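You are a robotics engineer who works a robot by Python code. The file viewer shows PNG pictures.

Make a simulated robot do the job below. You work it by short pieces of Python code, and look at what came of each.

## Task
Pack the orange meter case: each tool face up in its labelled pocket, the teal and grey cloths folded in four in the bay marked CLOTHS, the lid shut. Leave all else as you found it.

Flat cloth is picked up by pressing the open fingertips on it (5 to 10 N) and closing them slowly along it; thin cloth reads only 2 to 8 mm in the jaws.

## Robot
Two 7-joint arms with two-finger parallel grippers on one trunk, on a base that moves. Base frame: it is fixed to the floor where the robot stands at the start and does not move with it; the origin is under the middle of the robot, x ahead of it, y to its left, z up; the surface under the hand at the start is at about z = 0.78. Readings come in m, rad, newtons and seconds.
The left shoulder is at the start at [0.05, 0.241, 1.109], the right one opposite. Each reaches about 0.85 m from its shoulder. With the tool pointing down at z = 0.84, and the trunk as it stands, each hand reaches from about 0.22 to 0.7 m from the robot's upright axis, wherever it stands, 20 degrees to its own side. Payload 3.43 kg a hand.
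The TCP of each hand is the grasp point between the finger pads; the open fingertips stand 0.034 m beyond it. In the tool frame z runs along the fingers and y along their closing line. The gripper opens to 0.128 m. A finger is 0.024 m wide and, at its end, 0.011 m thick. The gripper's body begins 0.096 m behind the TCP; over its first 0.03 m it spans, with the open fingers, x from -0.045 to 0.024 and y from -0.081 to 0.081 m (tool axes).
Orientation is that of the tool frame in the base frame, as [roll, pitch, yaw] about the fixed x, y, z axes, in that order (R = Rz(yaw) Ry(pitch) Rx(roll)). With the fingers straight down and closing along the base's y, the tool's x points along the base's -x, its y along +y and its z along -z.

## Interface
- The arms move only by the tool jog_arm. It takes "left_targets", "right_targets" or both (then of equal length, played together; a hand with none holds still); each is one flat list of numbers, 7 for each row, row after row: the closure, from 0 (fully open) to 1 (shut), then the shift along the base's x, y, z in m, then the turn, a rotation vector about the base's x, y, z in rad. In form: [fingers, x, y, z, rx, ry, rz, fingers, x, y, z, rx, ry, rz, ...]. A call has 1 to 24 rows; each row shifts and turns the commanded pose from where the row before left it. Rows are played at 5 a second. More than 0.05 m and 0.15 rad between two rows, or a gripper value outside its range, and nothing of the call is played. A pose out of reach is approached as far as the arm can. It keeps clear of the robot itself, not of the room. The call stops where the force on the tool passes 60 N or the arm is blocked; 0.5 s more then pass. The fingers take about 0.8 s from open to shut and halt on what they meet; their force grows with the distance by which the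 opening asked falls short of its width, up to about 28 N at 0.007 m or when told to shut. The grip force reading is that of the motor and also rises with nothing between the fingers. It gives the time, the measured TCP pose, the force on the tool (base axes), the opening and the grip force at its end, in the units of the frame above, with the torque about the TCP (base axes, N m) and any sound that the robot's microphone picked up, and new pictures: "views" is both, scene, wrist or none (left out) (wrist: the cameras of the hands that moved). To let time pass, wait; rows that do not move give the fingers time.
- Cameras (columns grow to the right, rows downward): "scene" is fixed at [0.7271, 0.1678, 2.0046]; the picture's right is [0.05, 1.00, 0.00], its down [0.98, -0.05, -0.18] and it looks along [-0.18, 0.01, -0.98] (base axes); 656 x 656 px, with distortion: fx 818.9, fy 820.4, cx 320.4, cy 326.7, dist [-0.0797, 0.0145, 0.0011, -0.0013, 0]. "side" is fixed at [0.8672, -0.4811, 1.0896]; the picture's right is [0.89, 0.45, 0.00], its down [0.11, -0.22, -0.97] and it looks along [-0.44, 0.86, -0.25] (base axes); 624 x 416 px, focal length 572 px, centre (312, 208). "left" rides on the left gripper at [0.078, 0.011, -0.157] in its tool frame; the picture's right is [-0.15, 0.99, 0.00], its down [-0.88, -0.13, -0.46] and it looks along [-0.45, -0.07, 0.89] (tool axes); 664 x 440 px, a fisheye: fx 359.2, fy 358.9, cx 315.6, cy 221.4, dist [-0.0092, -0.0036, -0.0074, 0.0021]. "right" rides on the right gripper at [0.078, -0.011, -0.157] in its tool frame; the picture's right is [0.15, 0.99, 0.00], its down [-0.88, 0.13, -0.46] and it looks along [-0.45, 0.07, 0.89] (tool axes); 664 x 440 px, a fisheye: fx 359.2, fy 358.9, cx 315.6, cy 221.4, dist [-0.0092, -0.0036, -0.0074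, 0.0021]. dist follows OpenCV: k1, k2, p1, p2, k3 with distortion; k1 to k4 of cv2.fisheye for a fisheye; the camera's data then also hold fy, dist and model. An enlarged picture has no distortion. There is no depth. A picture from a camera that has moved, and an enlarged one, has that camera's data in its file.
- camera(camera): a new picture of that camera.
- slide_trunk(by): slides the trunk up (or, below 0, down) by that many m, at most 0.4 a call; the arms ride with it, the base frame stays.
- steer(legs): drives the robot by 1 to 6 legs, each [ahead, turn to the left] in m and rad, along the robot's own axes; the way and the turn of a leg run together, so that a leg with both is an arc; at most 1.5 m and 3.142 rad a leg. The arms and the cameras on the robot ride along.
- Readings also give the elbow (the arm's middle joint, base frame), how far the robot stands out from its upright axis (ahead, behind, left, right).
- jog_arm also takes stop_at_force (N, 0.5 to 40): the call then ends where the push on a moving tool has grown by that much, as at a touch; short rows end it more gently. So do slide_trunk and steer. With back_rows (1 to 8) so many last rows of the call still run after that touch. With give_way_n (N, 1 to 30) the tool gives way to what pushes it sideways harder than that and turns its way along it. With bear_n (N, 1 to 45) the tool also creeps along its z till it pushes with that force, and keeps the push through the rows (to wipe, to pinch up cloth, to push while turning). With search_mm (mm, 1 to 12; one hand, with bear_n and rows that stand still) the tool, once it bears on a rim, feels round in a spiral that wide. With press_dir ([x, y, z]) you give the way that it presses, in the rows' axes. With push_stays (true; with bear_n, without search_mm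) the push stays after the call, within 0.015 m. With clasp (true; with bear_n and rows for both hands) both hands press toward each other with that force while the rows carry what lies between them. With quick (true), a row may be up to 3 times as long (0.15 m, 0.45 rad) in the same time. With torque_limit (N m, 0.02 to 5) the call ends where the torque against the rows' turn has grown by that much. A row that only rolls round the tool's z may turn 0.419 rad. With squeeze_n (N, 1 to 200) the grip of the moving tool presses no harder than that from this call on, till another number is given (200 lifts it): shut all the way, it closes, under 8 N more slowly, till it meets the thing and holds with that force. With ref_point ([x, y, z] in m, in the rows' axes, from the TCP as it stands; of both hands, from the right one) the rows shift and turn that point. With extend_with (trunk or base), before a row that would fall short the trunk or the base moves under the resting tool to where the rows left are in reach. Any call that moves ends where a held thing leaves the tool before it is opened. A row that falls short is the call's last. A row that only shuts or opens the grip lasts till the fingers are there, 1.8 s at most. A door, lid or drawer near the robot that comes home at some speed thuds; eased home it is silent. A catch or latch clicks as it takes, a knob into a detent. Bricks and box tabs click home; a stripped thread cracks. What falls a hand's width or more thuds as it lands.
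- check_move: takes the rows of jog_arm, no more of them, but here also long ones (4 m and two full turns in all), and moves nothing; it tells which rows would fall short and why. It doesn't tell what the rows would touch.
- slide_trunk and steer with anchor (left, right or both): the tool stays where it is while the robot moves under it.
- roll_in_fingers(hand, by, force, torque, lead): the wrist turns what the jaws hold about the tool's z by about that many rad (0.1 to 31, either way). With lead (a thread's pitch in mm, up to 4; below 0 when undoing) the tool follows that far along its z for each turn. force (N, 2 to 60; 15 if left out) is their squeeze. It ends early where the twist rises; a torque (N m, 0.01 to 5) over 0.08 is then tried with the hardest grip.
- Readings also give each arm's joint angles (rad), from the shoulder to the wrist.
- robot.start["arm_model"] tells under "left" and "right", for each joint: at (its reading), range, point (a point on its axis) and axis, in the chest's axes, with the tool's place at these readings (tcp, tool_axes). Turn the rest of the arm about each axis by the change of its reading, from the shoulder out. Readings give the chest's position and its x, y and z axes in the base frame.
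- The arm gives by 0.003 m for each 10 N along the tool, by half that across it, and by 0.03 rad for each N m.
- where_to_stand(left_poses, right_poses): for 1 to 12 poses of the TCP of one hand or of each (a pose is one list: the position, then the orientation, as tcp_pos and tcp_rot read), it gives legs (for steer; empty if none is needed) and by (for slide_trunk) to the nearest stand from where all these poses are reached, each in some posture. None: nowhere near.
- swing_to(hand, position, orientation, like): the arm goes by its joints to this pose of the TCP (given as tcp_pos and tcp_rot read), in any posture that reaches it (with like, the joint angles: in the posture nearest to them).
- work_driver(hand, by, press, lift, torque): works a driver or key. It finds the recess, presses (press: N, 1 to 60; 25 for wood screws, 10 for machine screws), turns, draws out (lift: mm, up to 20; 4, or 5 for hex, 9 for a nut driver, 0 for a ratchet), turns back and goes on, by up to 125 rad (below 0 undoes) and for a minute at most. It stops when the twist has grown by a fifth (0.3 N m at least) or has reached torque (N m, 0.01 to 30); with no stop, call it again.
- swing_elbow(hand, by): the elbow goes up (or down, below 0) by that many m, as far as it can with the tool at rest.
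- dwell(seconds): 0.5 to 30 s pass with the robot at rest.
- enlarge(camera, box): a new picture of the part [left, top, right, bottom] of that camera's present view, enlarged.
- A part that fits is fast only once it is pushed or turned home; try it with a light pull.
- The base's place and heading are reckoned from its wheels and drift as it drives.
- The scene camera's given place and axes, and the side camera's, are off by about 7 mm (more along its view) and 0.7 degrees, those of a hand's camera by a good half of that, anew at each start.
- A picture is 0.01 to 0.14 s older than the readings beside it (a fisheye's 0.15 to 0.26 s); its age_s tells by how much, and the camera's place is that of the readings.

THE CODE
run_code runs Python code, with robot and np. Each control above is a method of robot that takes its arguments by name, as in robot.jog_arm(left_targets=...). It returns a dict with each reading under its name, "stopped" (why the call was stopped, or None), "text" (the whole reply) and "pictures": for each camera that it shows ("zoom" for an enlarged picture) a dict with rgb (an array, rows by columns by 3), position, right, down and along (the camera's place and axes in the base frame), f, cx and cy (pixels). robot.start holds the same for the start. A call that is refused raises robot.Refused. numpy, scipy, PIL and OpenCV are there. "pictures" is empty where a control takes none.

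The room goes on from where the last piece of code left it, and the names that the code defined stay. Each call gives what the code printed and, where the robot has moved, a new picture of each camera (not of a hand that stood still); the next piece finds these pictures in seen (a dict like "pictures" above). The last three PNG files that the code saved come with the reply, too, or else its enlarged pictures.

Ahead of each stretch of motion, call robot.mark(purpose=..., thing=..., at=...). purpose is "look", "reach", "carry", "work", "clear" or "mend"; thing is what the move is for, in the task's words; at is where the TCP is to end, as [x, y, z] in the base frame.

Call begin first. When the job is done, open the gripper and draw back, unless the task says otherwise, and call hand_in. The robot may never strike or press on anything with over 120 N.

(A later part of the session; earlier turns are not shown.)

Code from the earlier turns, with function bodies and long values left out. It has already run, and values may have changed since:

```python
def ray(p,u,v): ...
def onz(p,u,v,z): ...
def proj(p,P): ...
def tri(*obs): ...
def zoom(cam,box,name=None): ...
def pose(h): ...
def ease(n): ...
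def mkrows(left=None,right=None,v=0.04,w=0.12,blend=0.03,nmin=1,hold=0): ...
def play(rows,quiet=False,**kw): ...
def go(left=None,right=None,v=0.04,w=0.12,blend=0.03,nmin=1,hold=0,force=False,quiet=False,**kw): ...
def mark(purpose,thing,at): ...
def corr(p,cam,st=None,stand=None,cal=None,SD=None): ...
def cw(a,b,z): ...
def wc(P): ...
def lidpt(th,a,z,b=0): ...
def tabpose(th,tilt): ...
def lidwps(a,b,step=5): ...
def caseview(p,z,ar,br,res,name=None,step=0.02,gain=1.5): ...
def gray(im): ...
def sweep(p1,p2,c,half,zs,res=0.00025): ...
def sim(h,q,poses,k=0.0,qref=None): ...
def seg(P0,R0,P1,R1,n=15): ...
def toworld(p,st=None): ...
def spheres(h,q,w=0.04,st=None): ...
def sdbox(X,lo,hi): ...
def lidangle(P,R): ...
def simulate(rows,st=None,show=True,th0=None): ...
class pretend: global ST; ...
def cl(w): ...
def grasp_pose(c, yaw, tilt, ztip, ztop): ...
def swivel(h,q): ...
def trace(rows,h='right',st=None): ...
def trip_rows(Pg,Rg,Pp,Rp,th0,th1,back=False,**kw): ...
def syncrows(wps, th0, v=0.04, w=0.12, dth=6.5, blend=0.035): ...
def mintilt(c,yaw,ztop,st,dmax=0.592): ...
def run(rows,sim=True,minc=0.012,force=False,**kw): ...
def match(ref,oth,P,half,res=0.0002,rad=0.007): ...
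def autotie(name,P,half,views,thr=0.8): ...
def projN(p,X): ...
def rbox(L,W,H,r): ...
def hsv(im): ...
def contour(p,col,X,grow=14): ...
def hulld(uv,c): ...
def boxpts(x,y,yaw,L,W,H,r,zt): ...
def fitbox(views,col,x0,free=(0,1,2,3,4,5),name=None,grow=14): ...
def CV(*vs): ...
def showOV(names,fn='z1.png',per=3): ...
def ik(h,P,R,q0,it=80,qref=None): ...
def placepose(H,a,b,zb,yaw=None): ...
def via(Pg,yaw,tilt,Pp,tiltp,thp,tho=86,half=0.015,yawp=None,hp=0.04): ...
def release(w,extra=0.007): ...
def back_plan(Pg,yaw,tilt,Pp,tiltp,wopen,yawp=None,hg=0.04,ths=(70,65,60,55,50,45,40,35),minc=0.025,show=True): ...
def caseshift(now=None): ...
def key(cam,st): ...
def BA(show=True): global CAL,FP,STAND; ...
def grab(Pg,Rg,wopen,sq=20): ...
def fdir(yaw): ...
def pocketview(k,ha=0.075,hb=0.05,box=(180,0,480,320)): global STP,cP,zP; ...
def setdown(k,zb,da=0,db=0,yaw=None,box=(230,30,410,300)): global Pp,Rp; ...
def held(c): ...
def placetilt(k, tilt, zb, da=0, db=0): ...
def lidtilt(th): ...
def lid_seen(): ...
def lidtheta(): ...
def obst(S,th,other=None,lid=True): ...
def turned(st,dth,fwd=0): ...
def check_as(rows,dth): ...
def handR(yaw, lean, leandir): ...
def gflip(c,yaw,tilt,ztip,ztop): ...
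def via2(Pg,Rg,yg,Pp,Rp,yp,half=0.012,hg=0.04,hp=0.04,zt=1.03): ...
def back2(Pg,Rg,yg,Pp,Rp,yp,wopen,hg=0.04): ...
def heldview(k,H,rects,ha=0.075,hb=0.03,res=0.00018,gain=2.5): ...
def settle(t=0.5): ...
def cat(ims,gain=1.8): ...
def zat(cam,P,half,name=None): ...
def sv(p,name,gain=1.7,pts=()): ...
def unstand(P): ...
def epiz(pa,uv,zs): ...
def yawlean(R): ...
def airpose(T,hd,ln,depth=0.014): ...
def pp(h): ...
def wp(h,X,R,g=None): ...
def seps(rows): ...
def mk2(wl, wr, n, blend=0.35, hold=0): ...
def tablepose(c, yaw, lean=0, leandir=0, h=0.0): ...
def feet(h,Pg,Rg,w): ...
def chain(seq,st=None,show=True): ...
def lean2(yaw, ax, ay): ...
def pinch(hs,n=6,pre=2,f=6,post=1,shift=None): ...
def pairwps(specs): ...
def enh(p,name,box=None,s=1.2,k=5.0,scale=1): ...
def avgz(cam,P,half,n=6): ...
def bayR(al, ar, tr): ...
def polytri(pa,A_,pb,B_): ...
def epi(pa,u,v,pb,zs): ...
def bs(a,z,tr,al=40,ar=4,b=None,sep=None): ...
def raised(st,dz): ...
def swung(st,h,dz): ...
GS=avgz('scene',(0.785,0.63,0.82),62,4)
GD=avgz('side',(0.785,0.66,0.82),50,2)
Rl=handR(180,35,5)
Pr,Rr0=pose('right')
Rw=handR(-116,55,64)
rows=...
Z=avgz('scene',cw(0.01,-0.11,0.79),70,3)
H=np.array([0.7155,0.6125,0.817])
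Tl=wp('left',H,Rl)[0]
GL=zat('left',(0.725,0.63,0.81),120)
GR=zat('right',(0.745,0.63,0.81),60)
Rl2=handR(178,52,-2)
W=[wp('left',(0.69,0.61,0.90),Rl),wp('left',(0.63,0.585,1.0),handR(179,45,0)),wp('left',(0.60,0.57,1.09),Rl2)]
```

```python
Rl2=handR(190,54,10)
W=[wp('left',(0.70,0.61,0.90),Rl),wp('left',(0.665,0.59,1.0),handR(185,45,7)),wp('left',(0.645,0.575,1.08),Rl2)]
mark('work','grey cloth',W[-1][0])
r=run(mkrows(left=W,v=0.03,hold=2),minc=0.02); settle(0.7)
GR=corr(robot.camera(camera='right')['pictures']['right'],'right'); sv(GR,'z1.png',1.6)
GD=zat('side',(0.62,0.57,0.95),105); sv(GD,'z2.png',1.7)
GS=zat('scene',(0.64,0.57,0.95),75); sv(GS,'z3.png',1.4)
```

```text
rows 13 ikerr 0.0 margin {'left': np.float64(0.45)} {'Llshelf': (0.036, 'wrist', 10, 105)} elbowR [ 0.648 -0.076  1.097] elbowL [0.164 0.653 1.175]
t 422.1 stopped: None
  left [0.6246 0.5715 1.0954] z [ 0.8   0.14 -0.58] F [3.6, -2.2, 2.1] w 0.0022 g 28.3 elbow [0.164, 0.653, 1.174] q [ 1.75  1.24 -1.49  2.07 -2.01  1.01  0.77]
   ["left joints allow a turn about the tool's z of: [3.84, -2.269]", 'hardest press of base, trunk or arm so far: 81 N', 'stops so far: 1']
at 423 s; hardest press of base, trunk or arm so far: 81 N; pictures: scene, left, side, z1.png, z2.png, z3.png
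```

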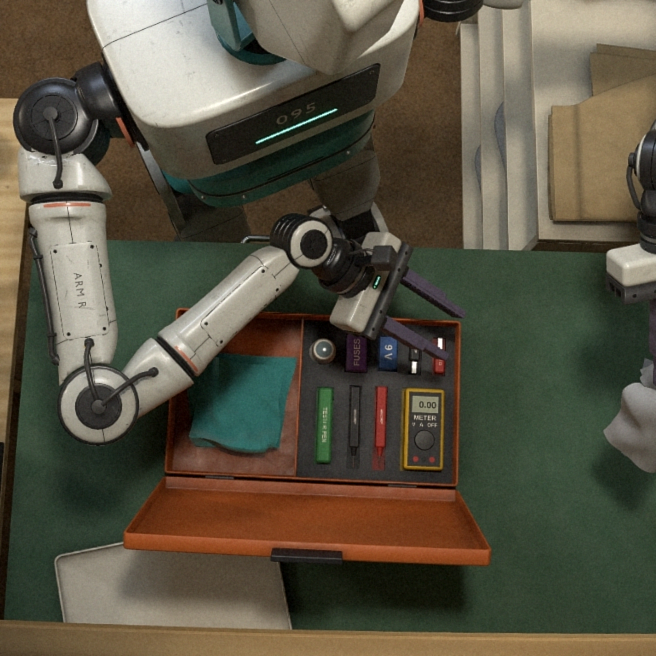

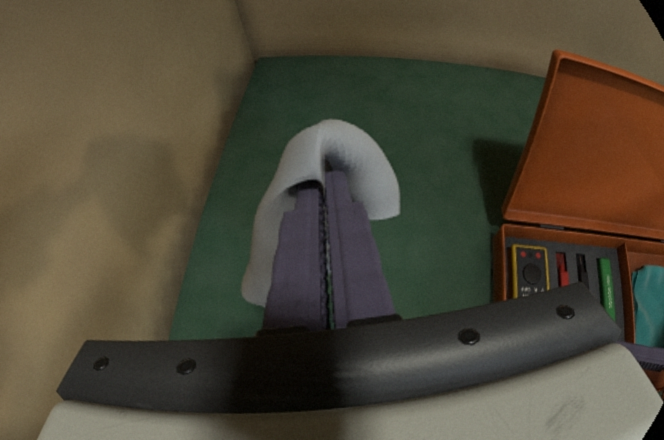

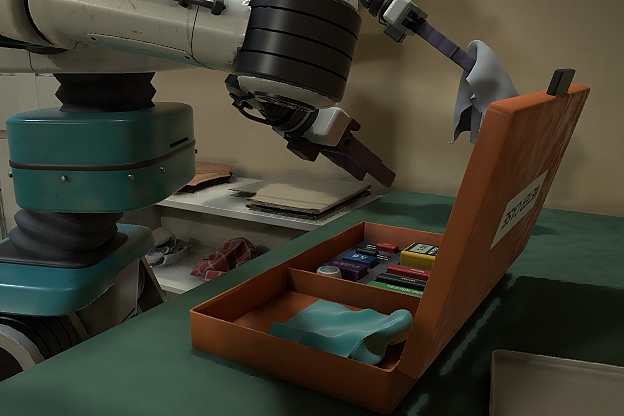

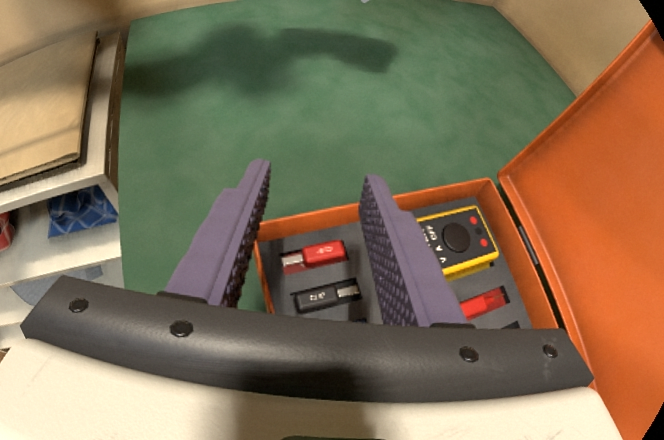

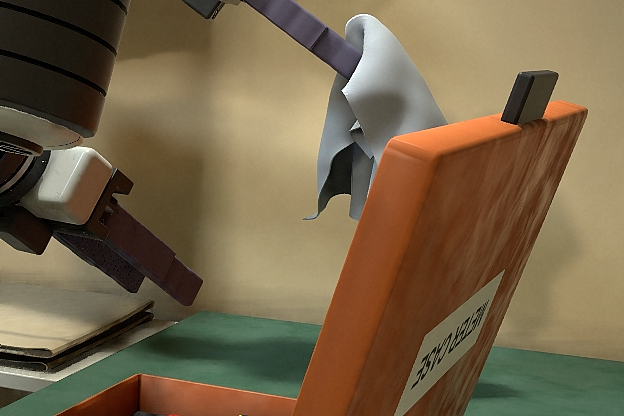

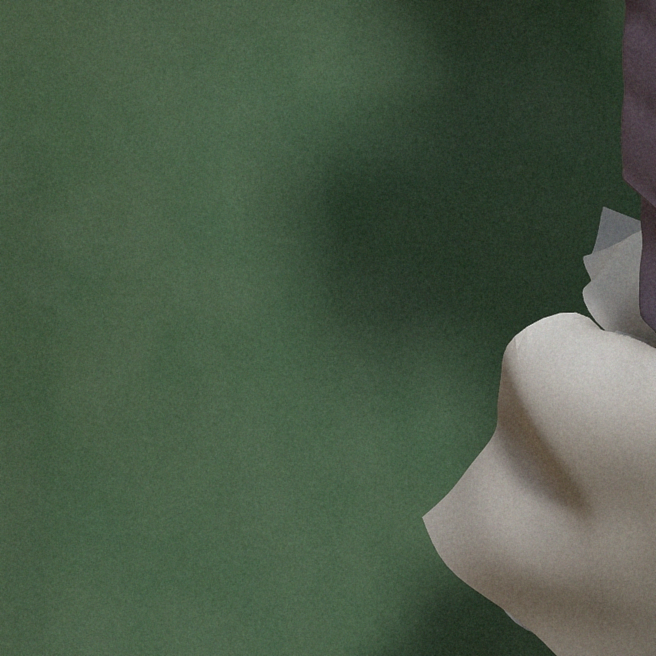

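```python
GD=avgz('side',(0.645,0.575,1.0),62,2); sv(GD,'z1.png',1.7)
Rn=corr(robot.camera(camera='right')['pictures']['right'],'right'); print([proj(Rn,(0.66,0.57,z)).round() for z in(0.85,0.9,0.95,1.0,1.08)])
try:
    GR=corr(zoom('right',[250,0,470,110]),'right'); sv(GR,'z2.png',1.8); print(GR['rgb'].shape)
except Exception as e: print(e)
try:
    GS=corr(zoom('scene',[590,350,656,490]),'scene'); sv(GS,'z3.png',1.6); print(GS['rgb'].shape)
except Exception as e: print(e)
```

```text
[array([328.,  40.]), array([334.,   3.]), array([342., -39.]), array([351., -84.]), array([ 365., -158.])]
(664, 664, 3)
(656, 656, 3)
at 423 s; hardest press of base, trunk or arm so far: 81 N; pictures: z1.png, z2.png, z3.png
```

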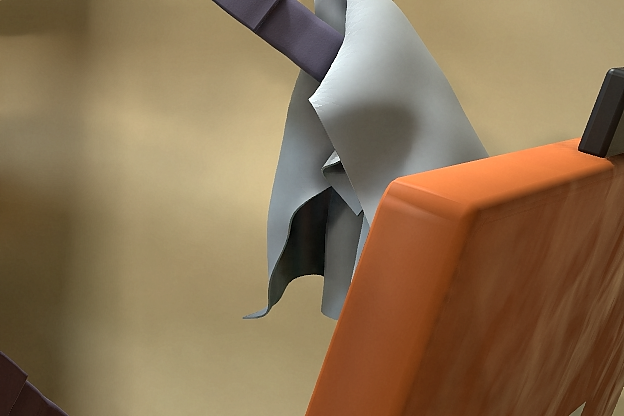

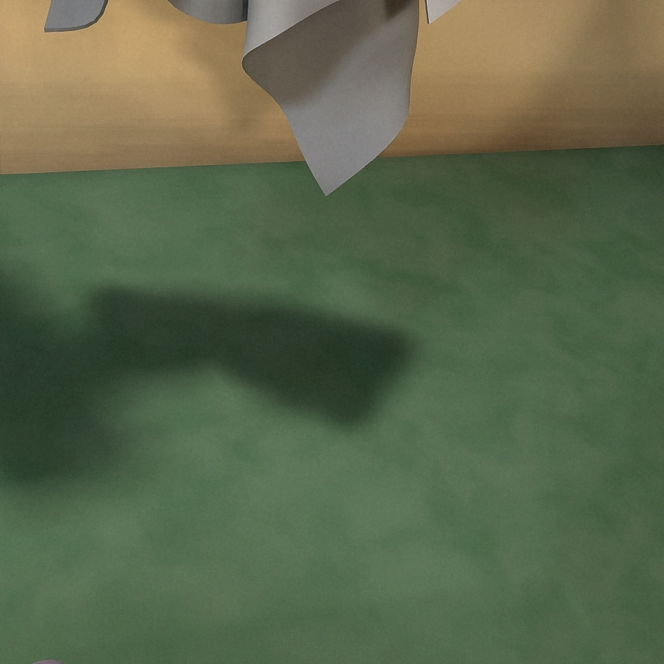

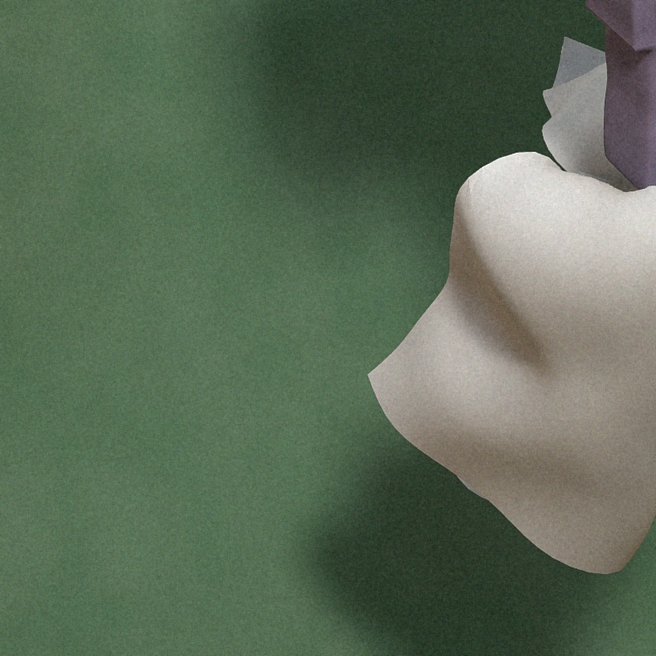

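```python
print('K1',tri((GD,243,317),(GR,45,31),(GS,565,37)))
print('K3',tri((GR,430,22),(GS,368,376)))
for uv in[(326,196),(243,62),(405,122),(285,110)]:
    o,d=ray(GR,*uv); print(uv,[((o+d*t).round(3).tolist(),proj(GS,o+d*t).round().tolist(),proj(GD,o+d*t).round().tolist()) for t in(0.30,0.34,0.38,0.42)])
print('K3 hem a',tri((GD,309,99),(GS,459,192)))
try:
    GR2=corr(zoom('right',[250,-150,470,30]),'right'); sv(GR2,'z1.png',1.8)
except Exception as e: print(e)
try:
    GR3=corr(zoom('right',[100,0,600,20]),'right'); sv(GR3,'z2.png',1.8)
except Exception as e: print(e)
```

```text
K1 (array([0.6011, 0.6138, 0.9336]), [0.001, 0.001, 0.0001])
K3 (array([0.6962, 0.537 , 0.9624]), [0.0005, 0.0005])
(326, 196) [([0.643, 0.489, 0.945], [158.0, 195.0], [264.0, 333.0]), ([0.662, 0.519, 0.927], [251.0, 264.0], [313.0, 362.0]), ([0.682, 0.549, 0.91], [341.0, 331.0], [360.0, 389.0]), ([0.701, 0.579, 0.892], [429.0, 397.0], [405.0, 416.0])]
(243, 62) [([0.623, 0.511, 0.967], [256.0, 113.0], [239.0, 283.0]), ([0.64, 0.544, 0.952], [362.0, 174.0], [284.0, 305.0]), ([0.657, 0.577, 0.937], [465.0, 233.0], [327.0, 327.0]), ([0.673, 0.611, 0.923], [567.0, 291.0], [368.0, 348.0])]
(405, 122) [([0.66, 0.486, 0.963], [175.0, 251.0], [300.0, 301.0]), ([0.682, 0.516, 0.947], [272.0, 329.0], [354.0, 326.0]), ([0.704, 0.546, 0.932], [366.0, 405.0], [406.0, 351.0]), ([0.726, 0.576, 0.917], [459.0, 479.0], [456.0, 374.0])]
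(285, 110) [([0.633, 0.502, 0.959], [220.0, 152.0], [253.0, 300.0]), ([0.651, 0.534, 0.944], [321.0, 218.0], [300.0, 324.0]), ([0.669, 0.566, 0.928], [420.0, 281.0], [345.0, 348.0]), ([0.687, 0.598, 0.913], [516.0, 343.0], [389.0, 371.0])]
K3 hem a (array([0.6515, 0.5289, 1.0596]), [0.003, 0.003])
-150 is not a number from 0 to 440
at 423 s; hardest press of base, trunk or arm so far: 81 N; pictures: z2.png
```

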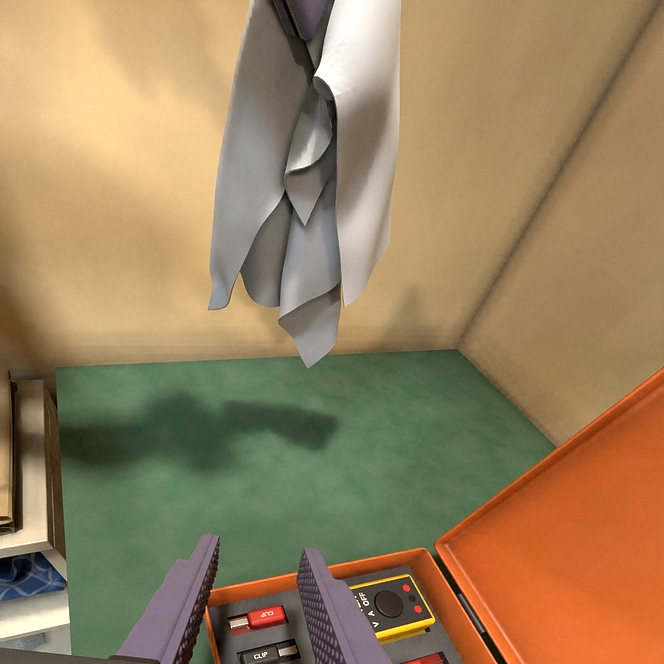

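```python
GR4=corr(zoom('right',[270,0,450,10]),'right'); 
polytri(GR3,[(345,305),(355,293),(365,280),(378,260),(388,240)],GS,[(368,376),(385,415),(410,440),(460,472),(560,550),(610,572)])
polytri(GR3,[(342,280),(340,250),(338,200),(336,150)],GS,[(368,376),(400,340),(430,305),(449,280),(453,235),(459,192)])
print(tri((GR3,305,226),(GD,358,215)))
for hd,ln in((45,62),(55,62),(50,70)):
    T=np.array([0.702,0.541,0.974]); P,R=airpose(T,hd,ln,0.012)
    st=chain([(None,[(P-R[:,2]*0.07,R,cl(0.05))]),(None,[(P,R)])]); print(hd,ln,np.round(st['right_joint angles'],2))
```

```text
(345, 305) [0.6961 0.5367 0.9635] 0.0006
(355, 293) [0.6996 0.5339 0.9725] 0.0001
(365, 280) [0.7042 0.5324 0.9809] 0.0
(378, 260) [0.7076 0.529  0.9933] 0.0
(388, 240) [0.7069 0.5245 1.0049] 0.0
(342, 280) [0.6884 0.5399 0.9784] 0.0001
(340, 250) [0.6811 0.542  0.9944] 0.0001
(338, 200) [0.6697 0.5415 1.0179] 0.0
(336, 150) [0.6581 0.5367 1.0375] 0.0
(array([0.6681, 0.5773, 0.9975]), [0.0008, 0.0008])
rows 7 ikerr 0.0 margin {'right': np.float64(0.08)} {'Rarm': (0.049, 'cam', 6, 105), 'Llshelf': (0.037, 'wrist', 6, 105)} elbowR [0.578 0.075 1.247] elbowL [0.164 0.653 1.174]
rows 2 ikerr 0.0 margin {'right': np.float64(0.1)} {'Rarm': (0.04, 'cam', 0, 105), 'Llshelf': (0.037, 'wrist', 1, 105)} elbowR [0.568 0.104 1.203] elbowL [0.164 0.653 1.174]
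45 62 [ 1.78 -0.3  -2.04  1.18 -2.41  0.85  1.68]
rows 7 ikerr 0.0 margin {'right': np.float64(0.09)} {'Llshelf': (0.037, 'wrist', 6, 105)} elbowR [0.611 0.033 1.227] elbowL [0.164 0.653 1.174]
rows 2 ikerr 0.0 margin {'right': np.float64(0.21)} {'Llshelf': (0.037, 'wrist', 1, 105)} elbowR [0.588 0.079 1.206] elbowL [0.164 0.653 1.174]
55 62 [ 1.78 -0.2  -2.05  1.25 -2.47  0.67  1.61]
rows 6 ikerr 0.0 margin {'right': np.float64(0.05)} {'Llshelf': (0.037, 'wrist', 5, 105)} elbowR [0.587 0.065 1.242] elbowL [0.164 0.653 1.174]
rows 2 ikerr 0.0 margin {'right': np.float64(0.12)} {'Llshelf': (0.037, 'wrist', 1, 105)} elbowR [0.571 0.098 1.211] elbowL [0.164 0.653 1.174]
50 70 [ 1.81 -0.28 -2.18  1.28 -2.7   0.79  2.01]
at 423 s; hardest press of base, trunk or arm so far: 81 N; pictures: 1072_zoom.png
```

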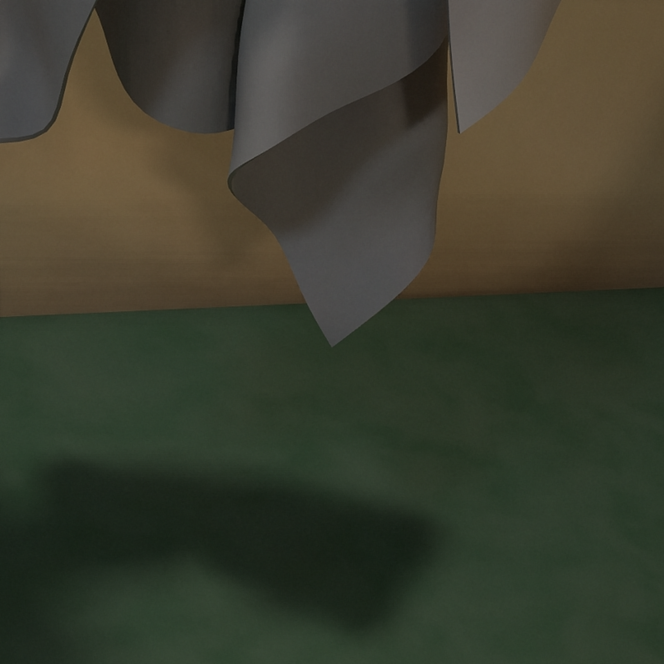

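```python
T=np.array([0.7015,0.541,0.977]); Pk,Rk=airpose(T,50,62,0.012)
mark('reach','grey cloth',Pk)
r=run(mkrows(right=[(Pk-Rk[:,2]*0.085,Rk,cl(0.048)),(Pk-Rk[:,2]*0.04,Rk)]),minc=0.02); settle()
GR=zat('right',T,110); sv(GR,'z1.png',1.7,[T,(0.6962,0.537,0.9624)])
```

```text
rows 8 ikerr 0.0 margin {'right': np.float64(0.09)} {'Rarm': (0.053, 'cam', 7, 105), 'Llshelf': (0.037, 'wrist', 7, 105)} elbowR [0.584 0.072 1.237] elbowL [0.164 0.653 1.174]
t 425.5 stopped: None
  right [0.667  0.4984 1.0065] z [ 0.57  0.68 -0.47] F [-1.8, -2.1, 2.4] w 0.048 g 0.1 elbow [0.613, 0.048, 1.13] q [ 1.5  -0.07 -1.61  1.45 -2.67  1.07  1.34]
   ["right joints allow a turn about the tool's z of: [1.92, -2.094]", 'hardest press of base, trunk or arm so far: 81 N', 'stops so far: 1']
at 426 s; hardest press of base, trunk or arm so far: 81 N; pictures: scene, right, side, z1.png
```

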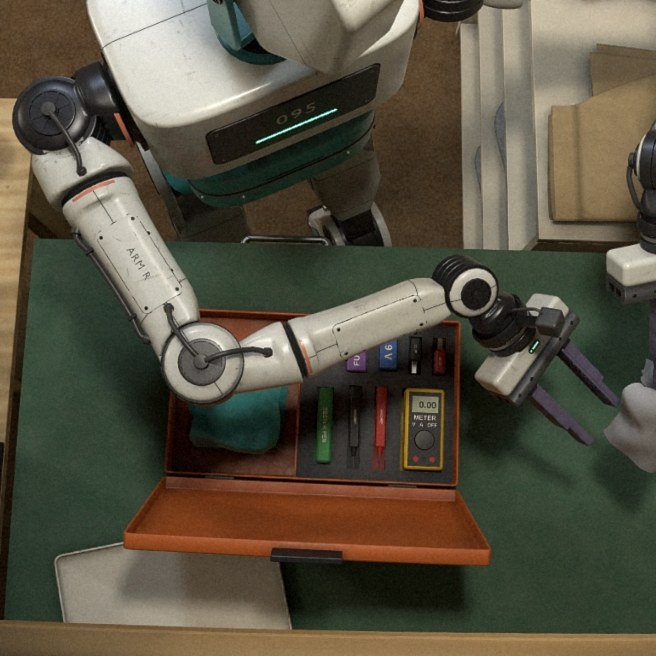

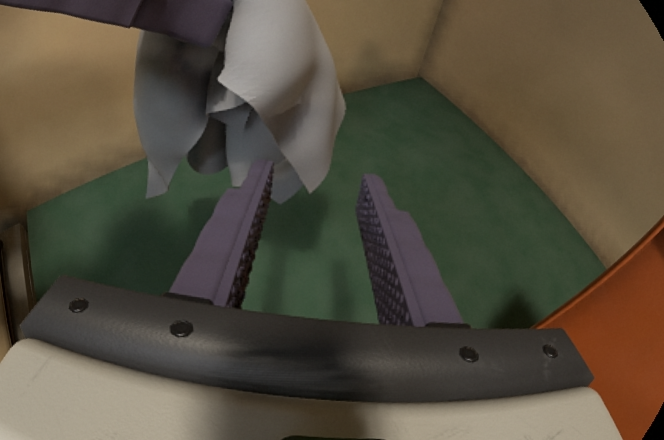

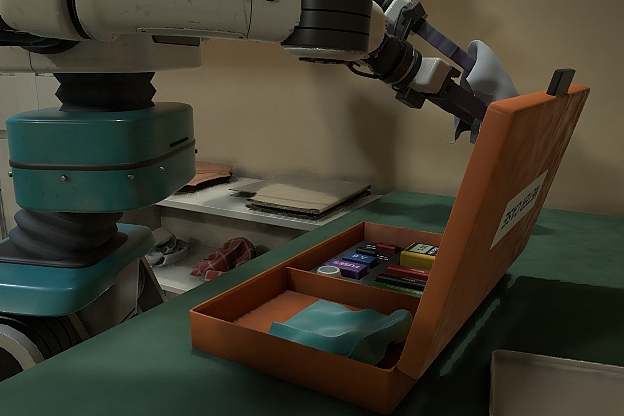

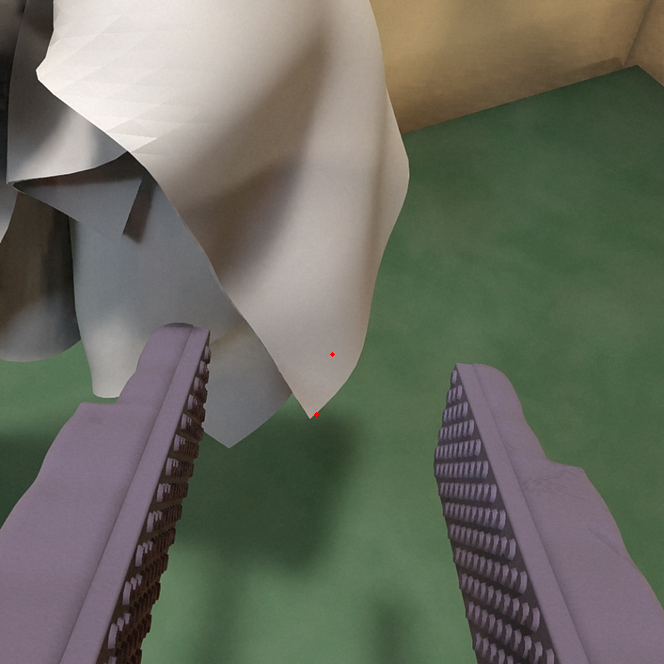

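```python
r=go(right=[(Pk+Rk[:,2]*0.002+Rk[:,0]*0.001,Rk)],v=0.018)
r=play({'right':np.array([[1]+[0]*6,[1]+[0]*6],float)},squeeze_n=200)
GR=zat('right',T,110); sv(GR,'z1.png',1.7)
Rl3=handR(165,62,-15)
WL=[wp('left',pp('left')-pose('left')[1][:,2]*0.05+[0,0.01,-0.005],pose('left')[1],cl(0.03)),wp('left',(0.565,0.64,1.0),handR(172,58,-8),cl(0.04)),wp('left',(0.55,0.65,0.93),Rl3,cl(0.048))]
WR=[wp('right',pp('right')+[0,-0.003,0.003],Rk),wp('right',(0.67,0.51,1.06),handR(-124,56,56)),wp('right',(0.63,0.51,1.14),handR(-118,50,62))]
st=chain([(WL,WR)]); print(np.round(st['left_joint angles'],2),np.round(st['right_joint angles'],2))
```

```text
t 427.4 stopped: None
  right [0.6903 0.528  0.9874] z [ 0.57  0.67 -0.47] F [-1.2, -1.8, 1.6] w 0.048 g 0.0 elbow [0.597, 0.072, 1.119] q [ 1.47 -0.16 -1.62  1.23 -2.67  0.96  1.29]
   ["right joints allow a turn about the tool's z of: [1.92, -1.745]", 'hardest press of base, trunk or arm so far: 81 N', 'stops so far: 1']
t 429.1 stopped: None
  right [0.6903 0.5282 0.9877] z [ 0.57  0.67 -0.48] F [-1.4, -1.6, 0.7] w 0.002 g 27.9 elbow [0.596, 0.073, 1.121] q [ 1.47 -0.16 -1.62  1.22 -2.66  0.96  1.28]
   ["right joints allow a turn about the tool's z of: [1.92, -1.745]", 'hardest press of base, trunk or arm so far: 81 N', 'stops so far: 1']
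rows 8 ikerr 0.0 margin {'left': np.float64(0.37), 'right': np.float64(0.25)} {'Llshelf': (0.026, 'wrist', 1, 105)} elbowR [0.588 0.042 1.275] elbowL [0.053 0.634 1.146]
[ 1.54  1.61 -1.86  1.77 -0.54  0.47 -1.29] [ 1.98 -0.08 -1.55  1.32 -1.81  1.03  0.88]
at 429 s; hardest press of base, trunk or arm so far: 81 N; pictures: scene, right, side, z1.png
```

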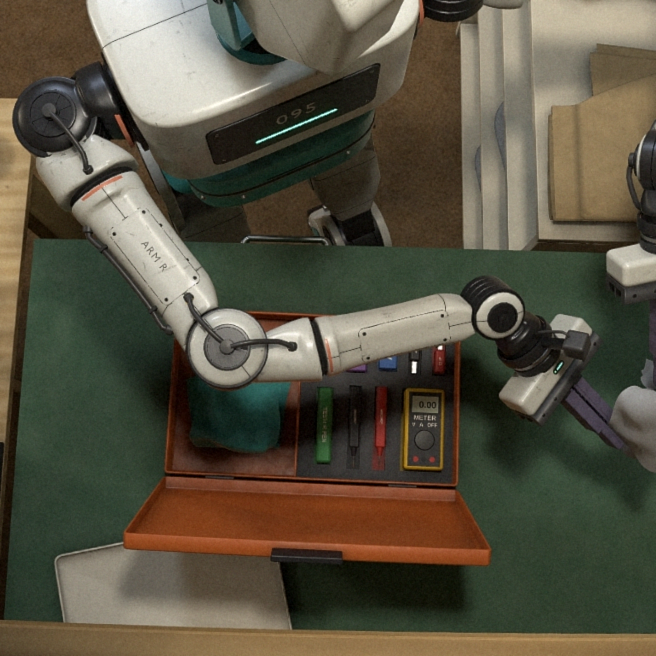

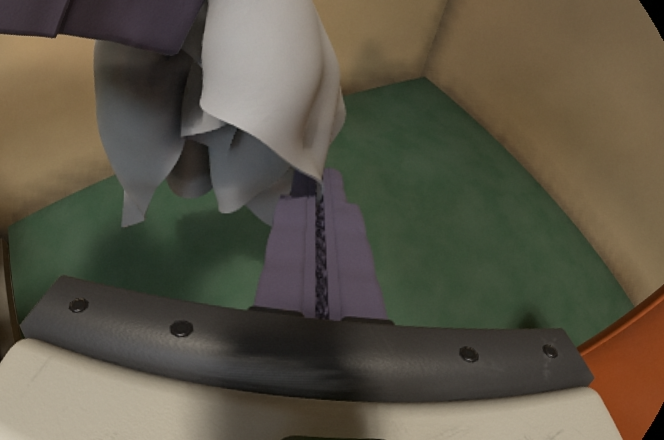

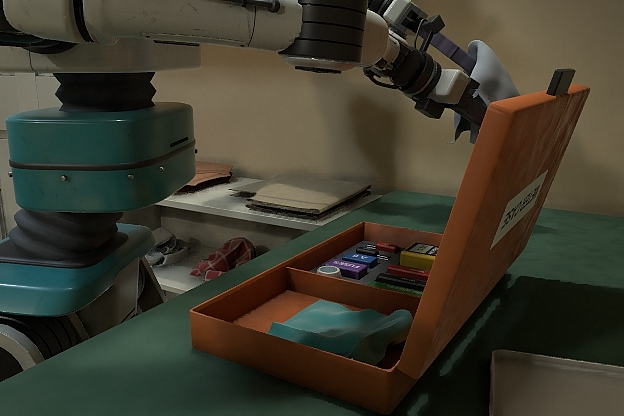

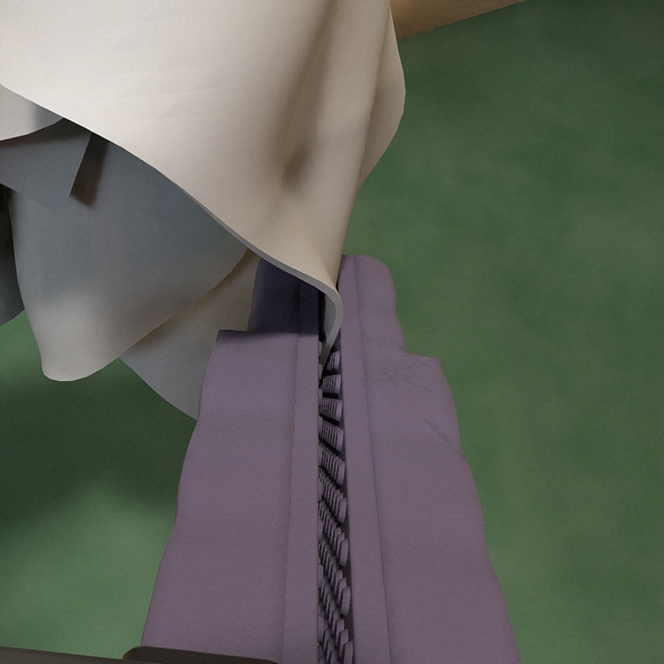

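```python
Rl1=handR(182,54,2); Rr1=handR(-124,56,56)
W1l=[wp('left',(0.648,0.635,1.035),Rl1)]; W1r=[wp('right',(0.67,0.512,1.05),Rr1)]
mark('work','grey cloth',wp('right',(0.63,0.51,1.14),handR(-118,50,62))[0])
r=run(mk2(W1l,W1r,5),minc=0.02)
play({'left':np.array([[cl(0.025)]+[0]*6],float)},quiet=True)
Rl3=handR(170,60,-10)
WL=[wp('left',pp('left')-Rl1[:,2]*0.04+[0,0.01,-0.005],Rl1,cl(0.03)),wp('left',(0.575,0.66,1.0),handR(176,58,-4),cl(0.04)),wp('left',(0.555,0.655,0.94),Rl3,cl(0.048))]
WR=[wp('right',(0.67,0.51,1.065),Rr1),wp('right',(0.655,0.51,1.11),handR(-120,52,60)),wp('right',(0.64,0.51,1.14),handR(-118,50,62))]
r=run(mk2(WL,WR,9,hold=2),minc=0.02); settle(1.0)
GL=corr(zoom('left',[120,0,620,20]),'left'); sv(GL,'z1.png',1.9)
GD=zat('side',(0.63,0.55,0.97),130); sv(GD,'z2.png',1.7)
GS=zat('scene',(0.64,0.53,0.95),75); sv(GS,'z3.png',1.4)
```

```text
rows 5 ikerr 0.0 margin {'left': np.float64(0.47), 'right': np.float64(0.24)} {'Rarm': (0.057, 'cam', 0, 105), 'Llshelf': (0.043, 'wrist', 0, 105)} elbowR [0.607 0.042 1.227] elbowL [0.138 0.653 1.16 ]
t 430.5 stopped: None
  left [0.6272 0.6337 1.0508] z [ 0.81  0.02 -0.59] F [3.6, -4.5, 4.7] w 0.0022 g 28.4 elbow [0.138, 0.653, 1.159] q [ 1.63  1.33 -1.52  1.86 -1.74  0.75  0.27]
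  right [0.658  0.4945 1.0645] z [ 0.47  0.69 -0.55] F [-0.8, 1.1, 1.0] w 0.002 g 27.8 elbow [0.617, 0.041, 1.169] q [ 1.62 -0.04 -1.49  1.45 -2.36  1.08  1.09]
   ["left joints allow a turn about the tool's z of: [3.142, -2.618]", "right joints allow a turn about the tool's z of: [2.443, -3.316]", 'hardest press of base, trunk or arm so far: 81 N', 'stops so far: 1']
rows 11 ikerr 0.0 margin {'left': np.float64(0.6), 'right': np.float64(0.31)} {} elbowR [0.601 0.052 1.226] elbowL [0.049 0.632 1.149]
t 435.3 stopped: None
  left [0.5324 0.6594 0.9529] z [ 0.85 -0.15 -0.5 ] F [4.1, -2.5, 4.5] w 0.0483 g 0.0 elbow [0.047, 0.632, 1.148] q [ 1.43  1.63 -1.7   1.86 -0.86  0.4  -0.9 ]
  right [0.6301 0.4927 1.1565] z [ 0.36  0.68 -0.64] F [-1.7, -1.7, 2.0] w 0.002 g 28.5 elbow [0.602, 0.049, 1.227] q [ 1.81 -0.08 -1.34  1.32 -1.99  1.18  0.79]
   ["left joints allow a turn about the tool's z of: [2.094, -3.84]", "right joints allow a turn about the tool's z of: [2.443, -3.84]", 'hardest press of base, trunk or arm so far: 81 N', 'stops so far: 1']
at 439 s; hardest press of base, trunk or arm so far: 81 N; pictures: scene, right, left, side, z1.png, z2.png, z3.png
```

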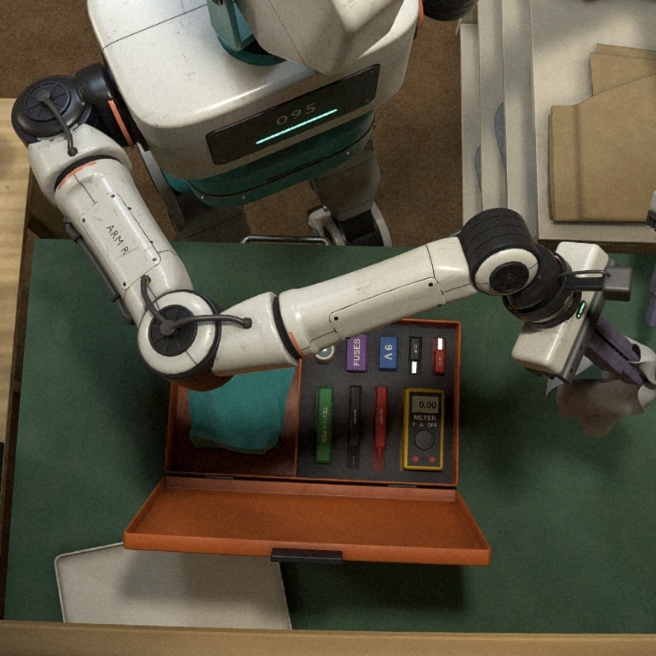

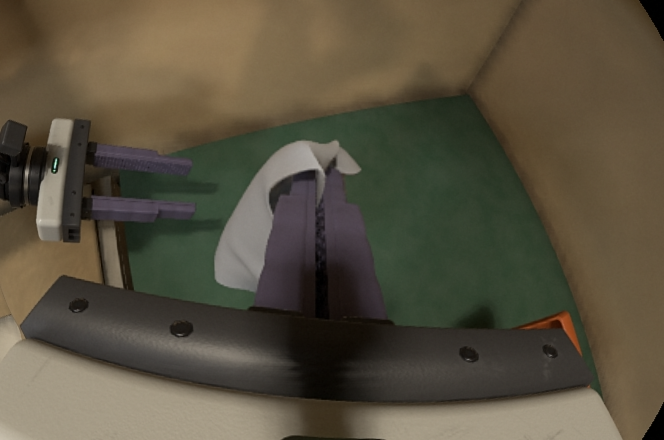

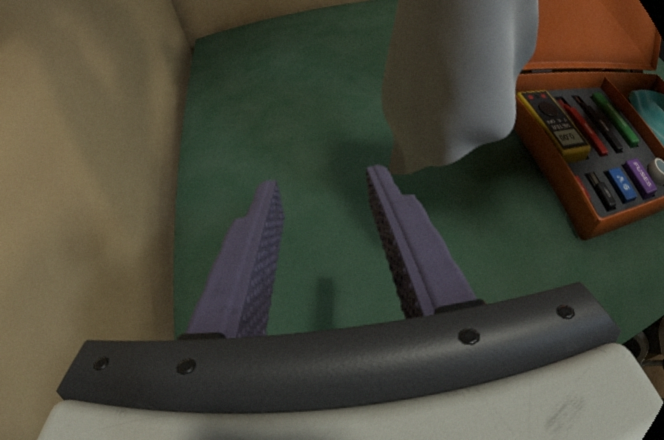

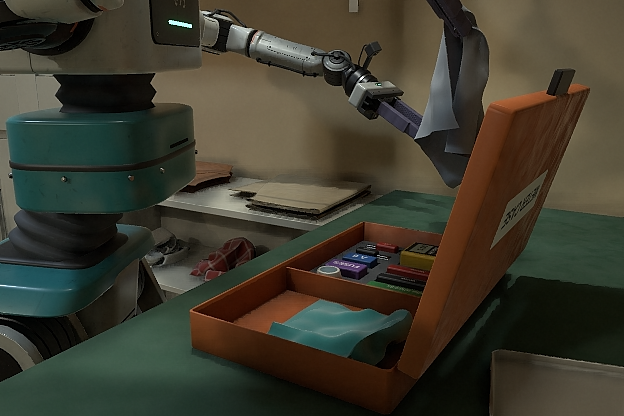

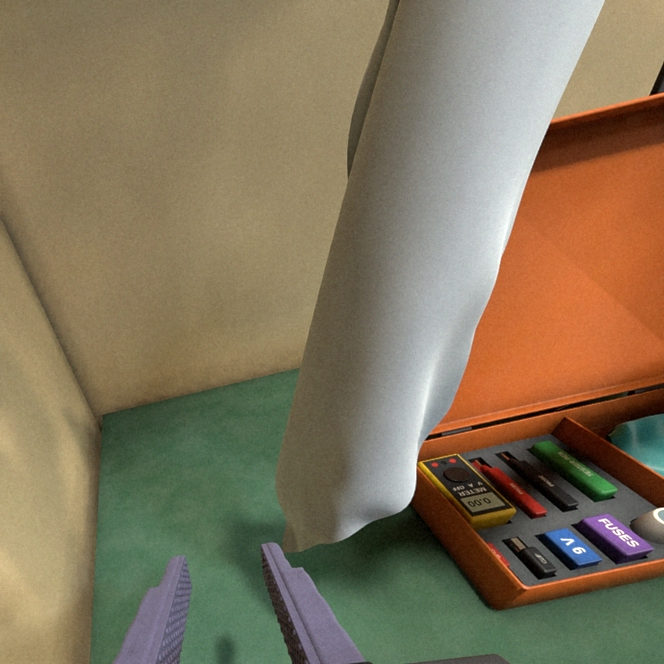

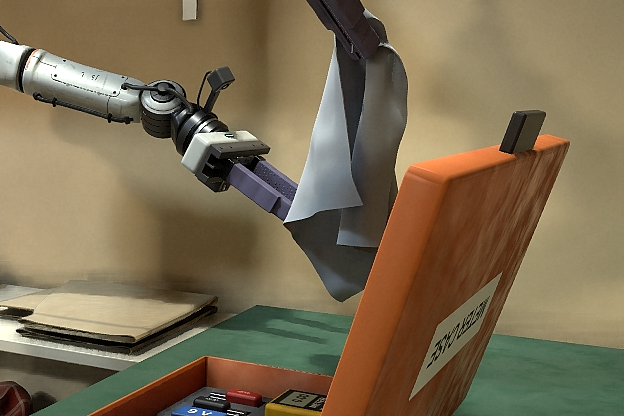

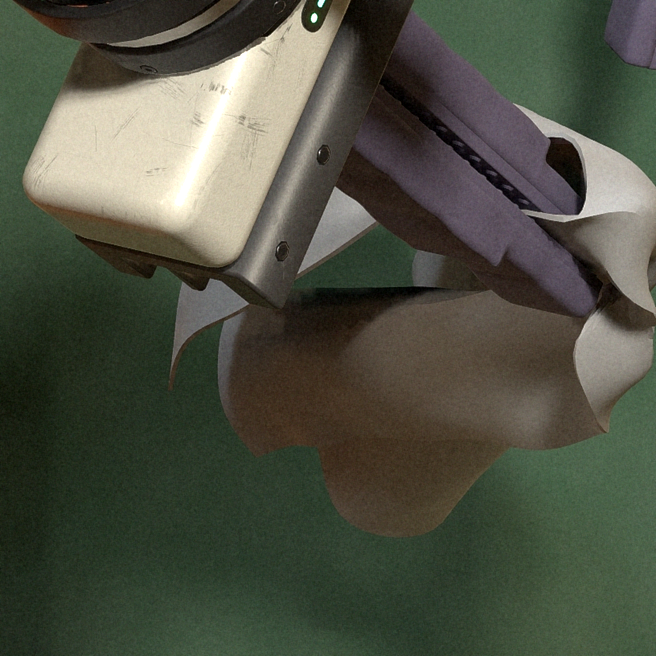

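```python
print('Ka',tri((GD,362,206),(GS,171,390)),'Kb',tri((GD,337,245),(GS,258,456)),'low',tri((GD,342,302),(GL,290,552)),'bulge',tri((GD,284,222),(GL,497,283)))
Rr2=handR(-185,18,80)
W=[wp('right',(0.625,0.485,1.125),handR(-150,34,70)),wp('right',(0.61,0.465,1.10),Rr2)]
mark('work','grey cloth',W[-1][0])
rows=mkrows(right=W,w=0.1,hold=2)
r=run(rows,minc=0.02); settle(1.0)
GL=corr(zoom('left',[200,0,660,20]),'left'); sv(GL,'z1.png',1.9)
GD=zat('side',(0.60,0.49,0.95),130); sv(GD,'z2.png',1.7)
GS=zat('scene',(0.61,0.48,0.93),85); sv(GS,'z3.png',1.4)
```

```text
Ka (array([0.6599, 0.4584, 0.9828]), [0.0008, 0.0008]) Kb (array([0.6545, 0.4905, 0.9378]), [0.0236, 0.0236]) low (array([0.619 , 0.5782, 0.8554]), [0.0003, 0.0003]) bulge (array([0.6098, 0.4498, 0.9959]), [0.041, 0.041])
rows 17 ikerr 0.0 margin {'right': np.float64(0.06)} {} elbowR [0.544 0.107 1.257] elbowL [0.047 0.632 1.148]
CHECK: right hand would fall short: row 14 (row 14: the arm would meet the robot's body; short by 0.003 m and 0.07 rad; the last pose is in reach with the trunk moved by 0.05 m; with extend_with the robot looks for a place from which the rows are in reach)
Traceback (most recent call last):
  File "code204", line 6, in <module>
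    r=run(rows,minc=0.02); settle(1.0)
  File "code29", line 23, in run
    if not force: raise RuntimeError('not in reach')
                  ^^^^^^^^^^^^^^^^^^^^^^^^^^^^^^^^^^
RuntimeError: not in reach
at 439 s; hardest press of base, trunk or arm so far: 81 N; pictures: scene, side
```

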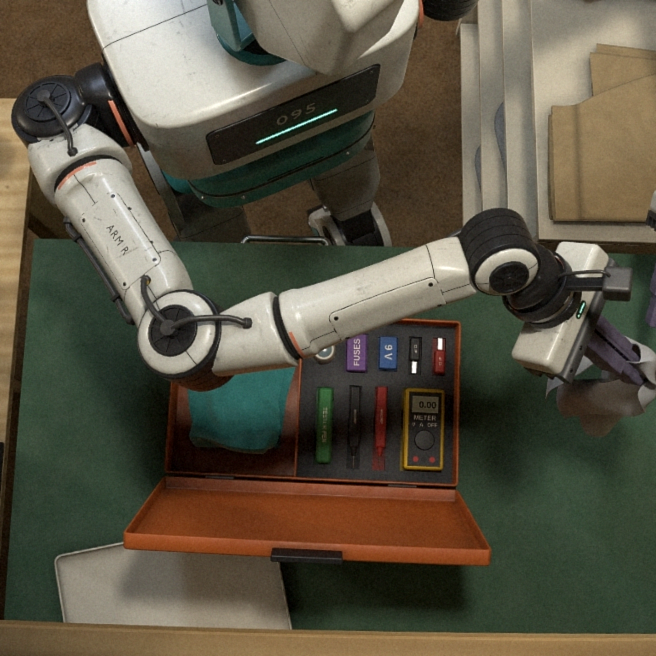

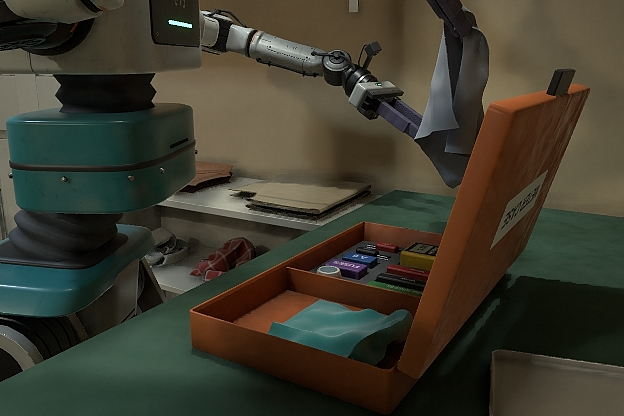

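```python
Rr2=handR(-185,22,78)
W=[wp('right',(0.625,0.47,1.125),handR(-150,35,70)),wp('right',(0.61,0.44,1.10),Rr2)]
mark('work','grey cloth',W[-1][0])
rows=mkrows(right=W,w=0.11,hold=2)
r=run(rows,minc=0.02); settle(1.0)
GL=corr(zoom('left',[200,0,660,20]),'left'); sv(GL,'z1.png',1.9)
GD=zat('side',(0.60,0.47,0.95),130); sv(GD,'z2.png',1.7)
GS=zat('scene',(0.61,0.46,0.93),85); sv(GS,'z3.png',1.4)
```

```text
rows 16 ikerr 0.0 margin {'right': np.float64(0.24)} {} elbowR [0.589 0.069 1.23 ] elbowL [0.047 0.632 1.148]
t 442.6 stopped: None
  right [0.6073 0.4304 1.1248] z [ 0.07  0.36 -0.93] F [0.0, 0.6, 2.0] w 0.002 g 27.8 elbow [0.59, 0.069, 1.225] q [ 1.79 -0.16 -1.19  1.05 -1.64  1.61  1.71]
   ["right joints allow a turn about the tool's z of: [1.222, -4.712]", 'hardest press of base, trunk or arm so far: 81 N', 'stops so far: 1']
at 447 s; hardest press of base, trunk or arm so far: 81 N; pictures: scene, right, side, z1.png, z2.png, z3.png
```

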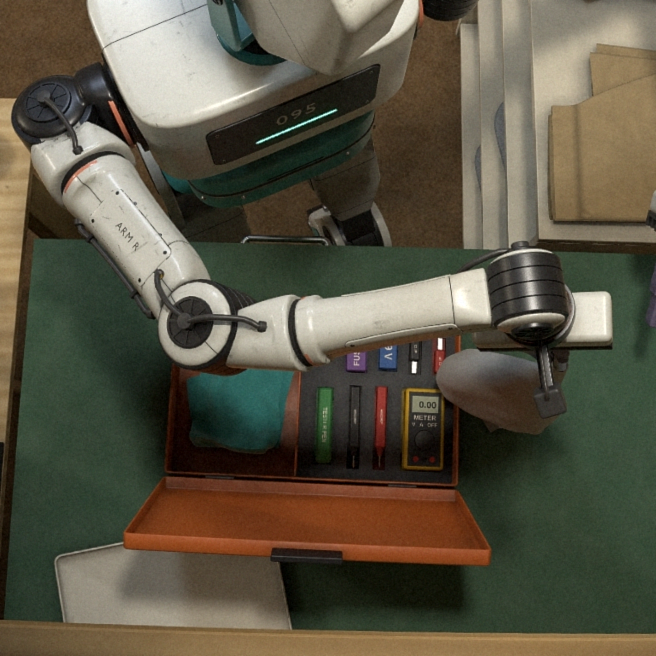

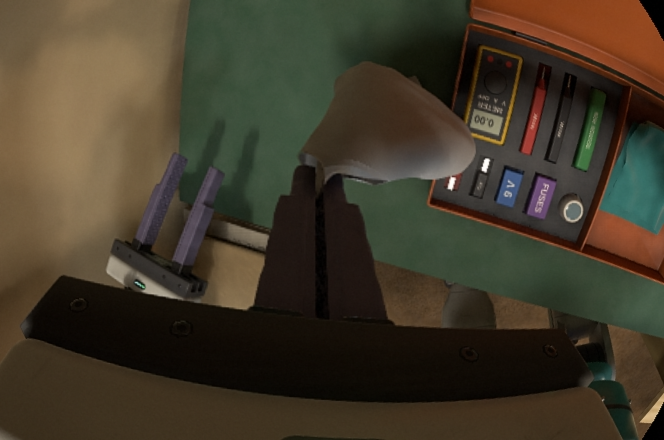

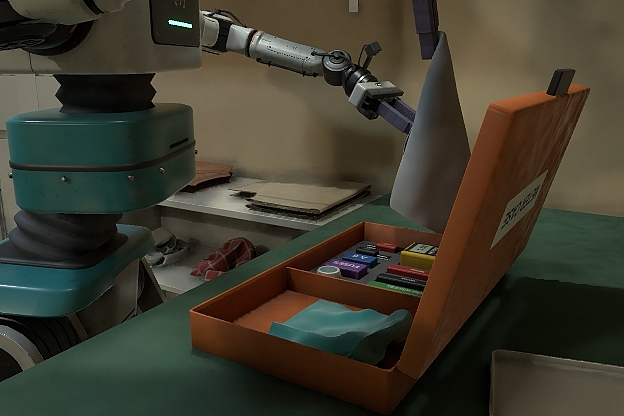

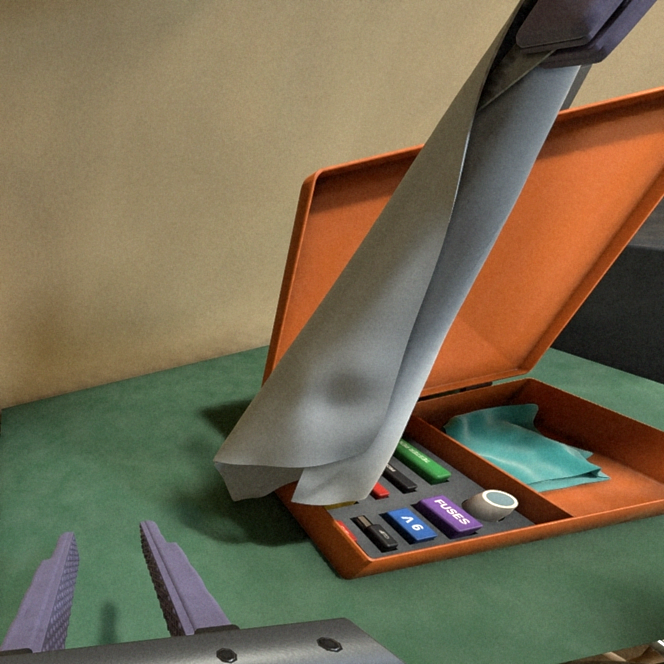

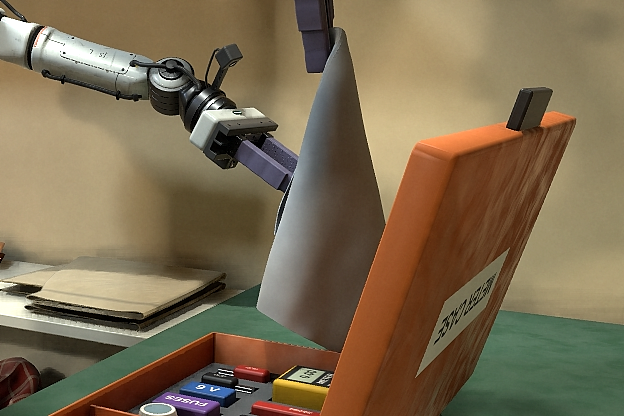

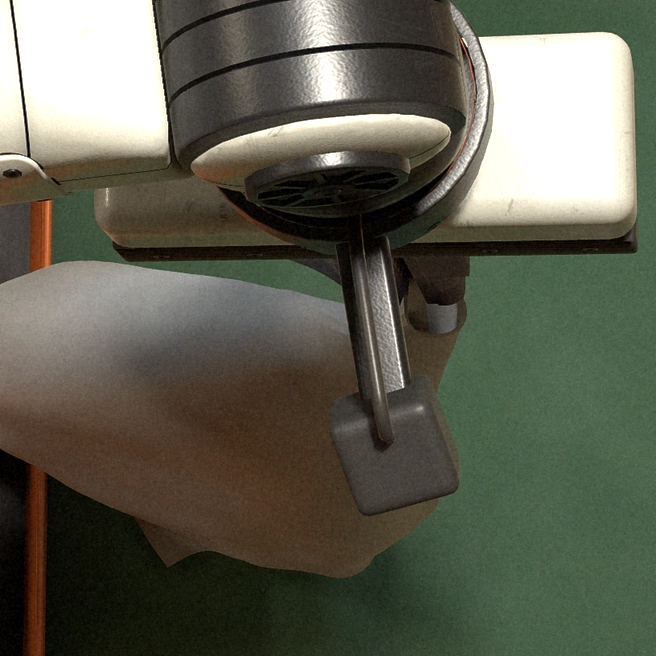

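```python
print(onz(GL,292,503,0.86),onz(GL,370,450,0.88))
GL1=avgz('left',(0.60,0.455,0.885),70,3); sv(GL1,'z1.png',2.3)
GR1=avgz('right',(0.61,0.44,0.88),100,3); sv(GR1,'z2.png',2.6)
GL2=avgz('left',(0.60,0.45,1.04),90,2); sv(GL2,'z3.png',2.3)
```

```text
[0.6006 0.4367 0.86  ] [0.6267 0.3358 0.88  ]
at 447 s; hardest press of base, trunk or arm so far: 81 N; pictures: z1.png, z2.png, z3.png
```

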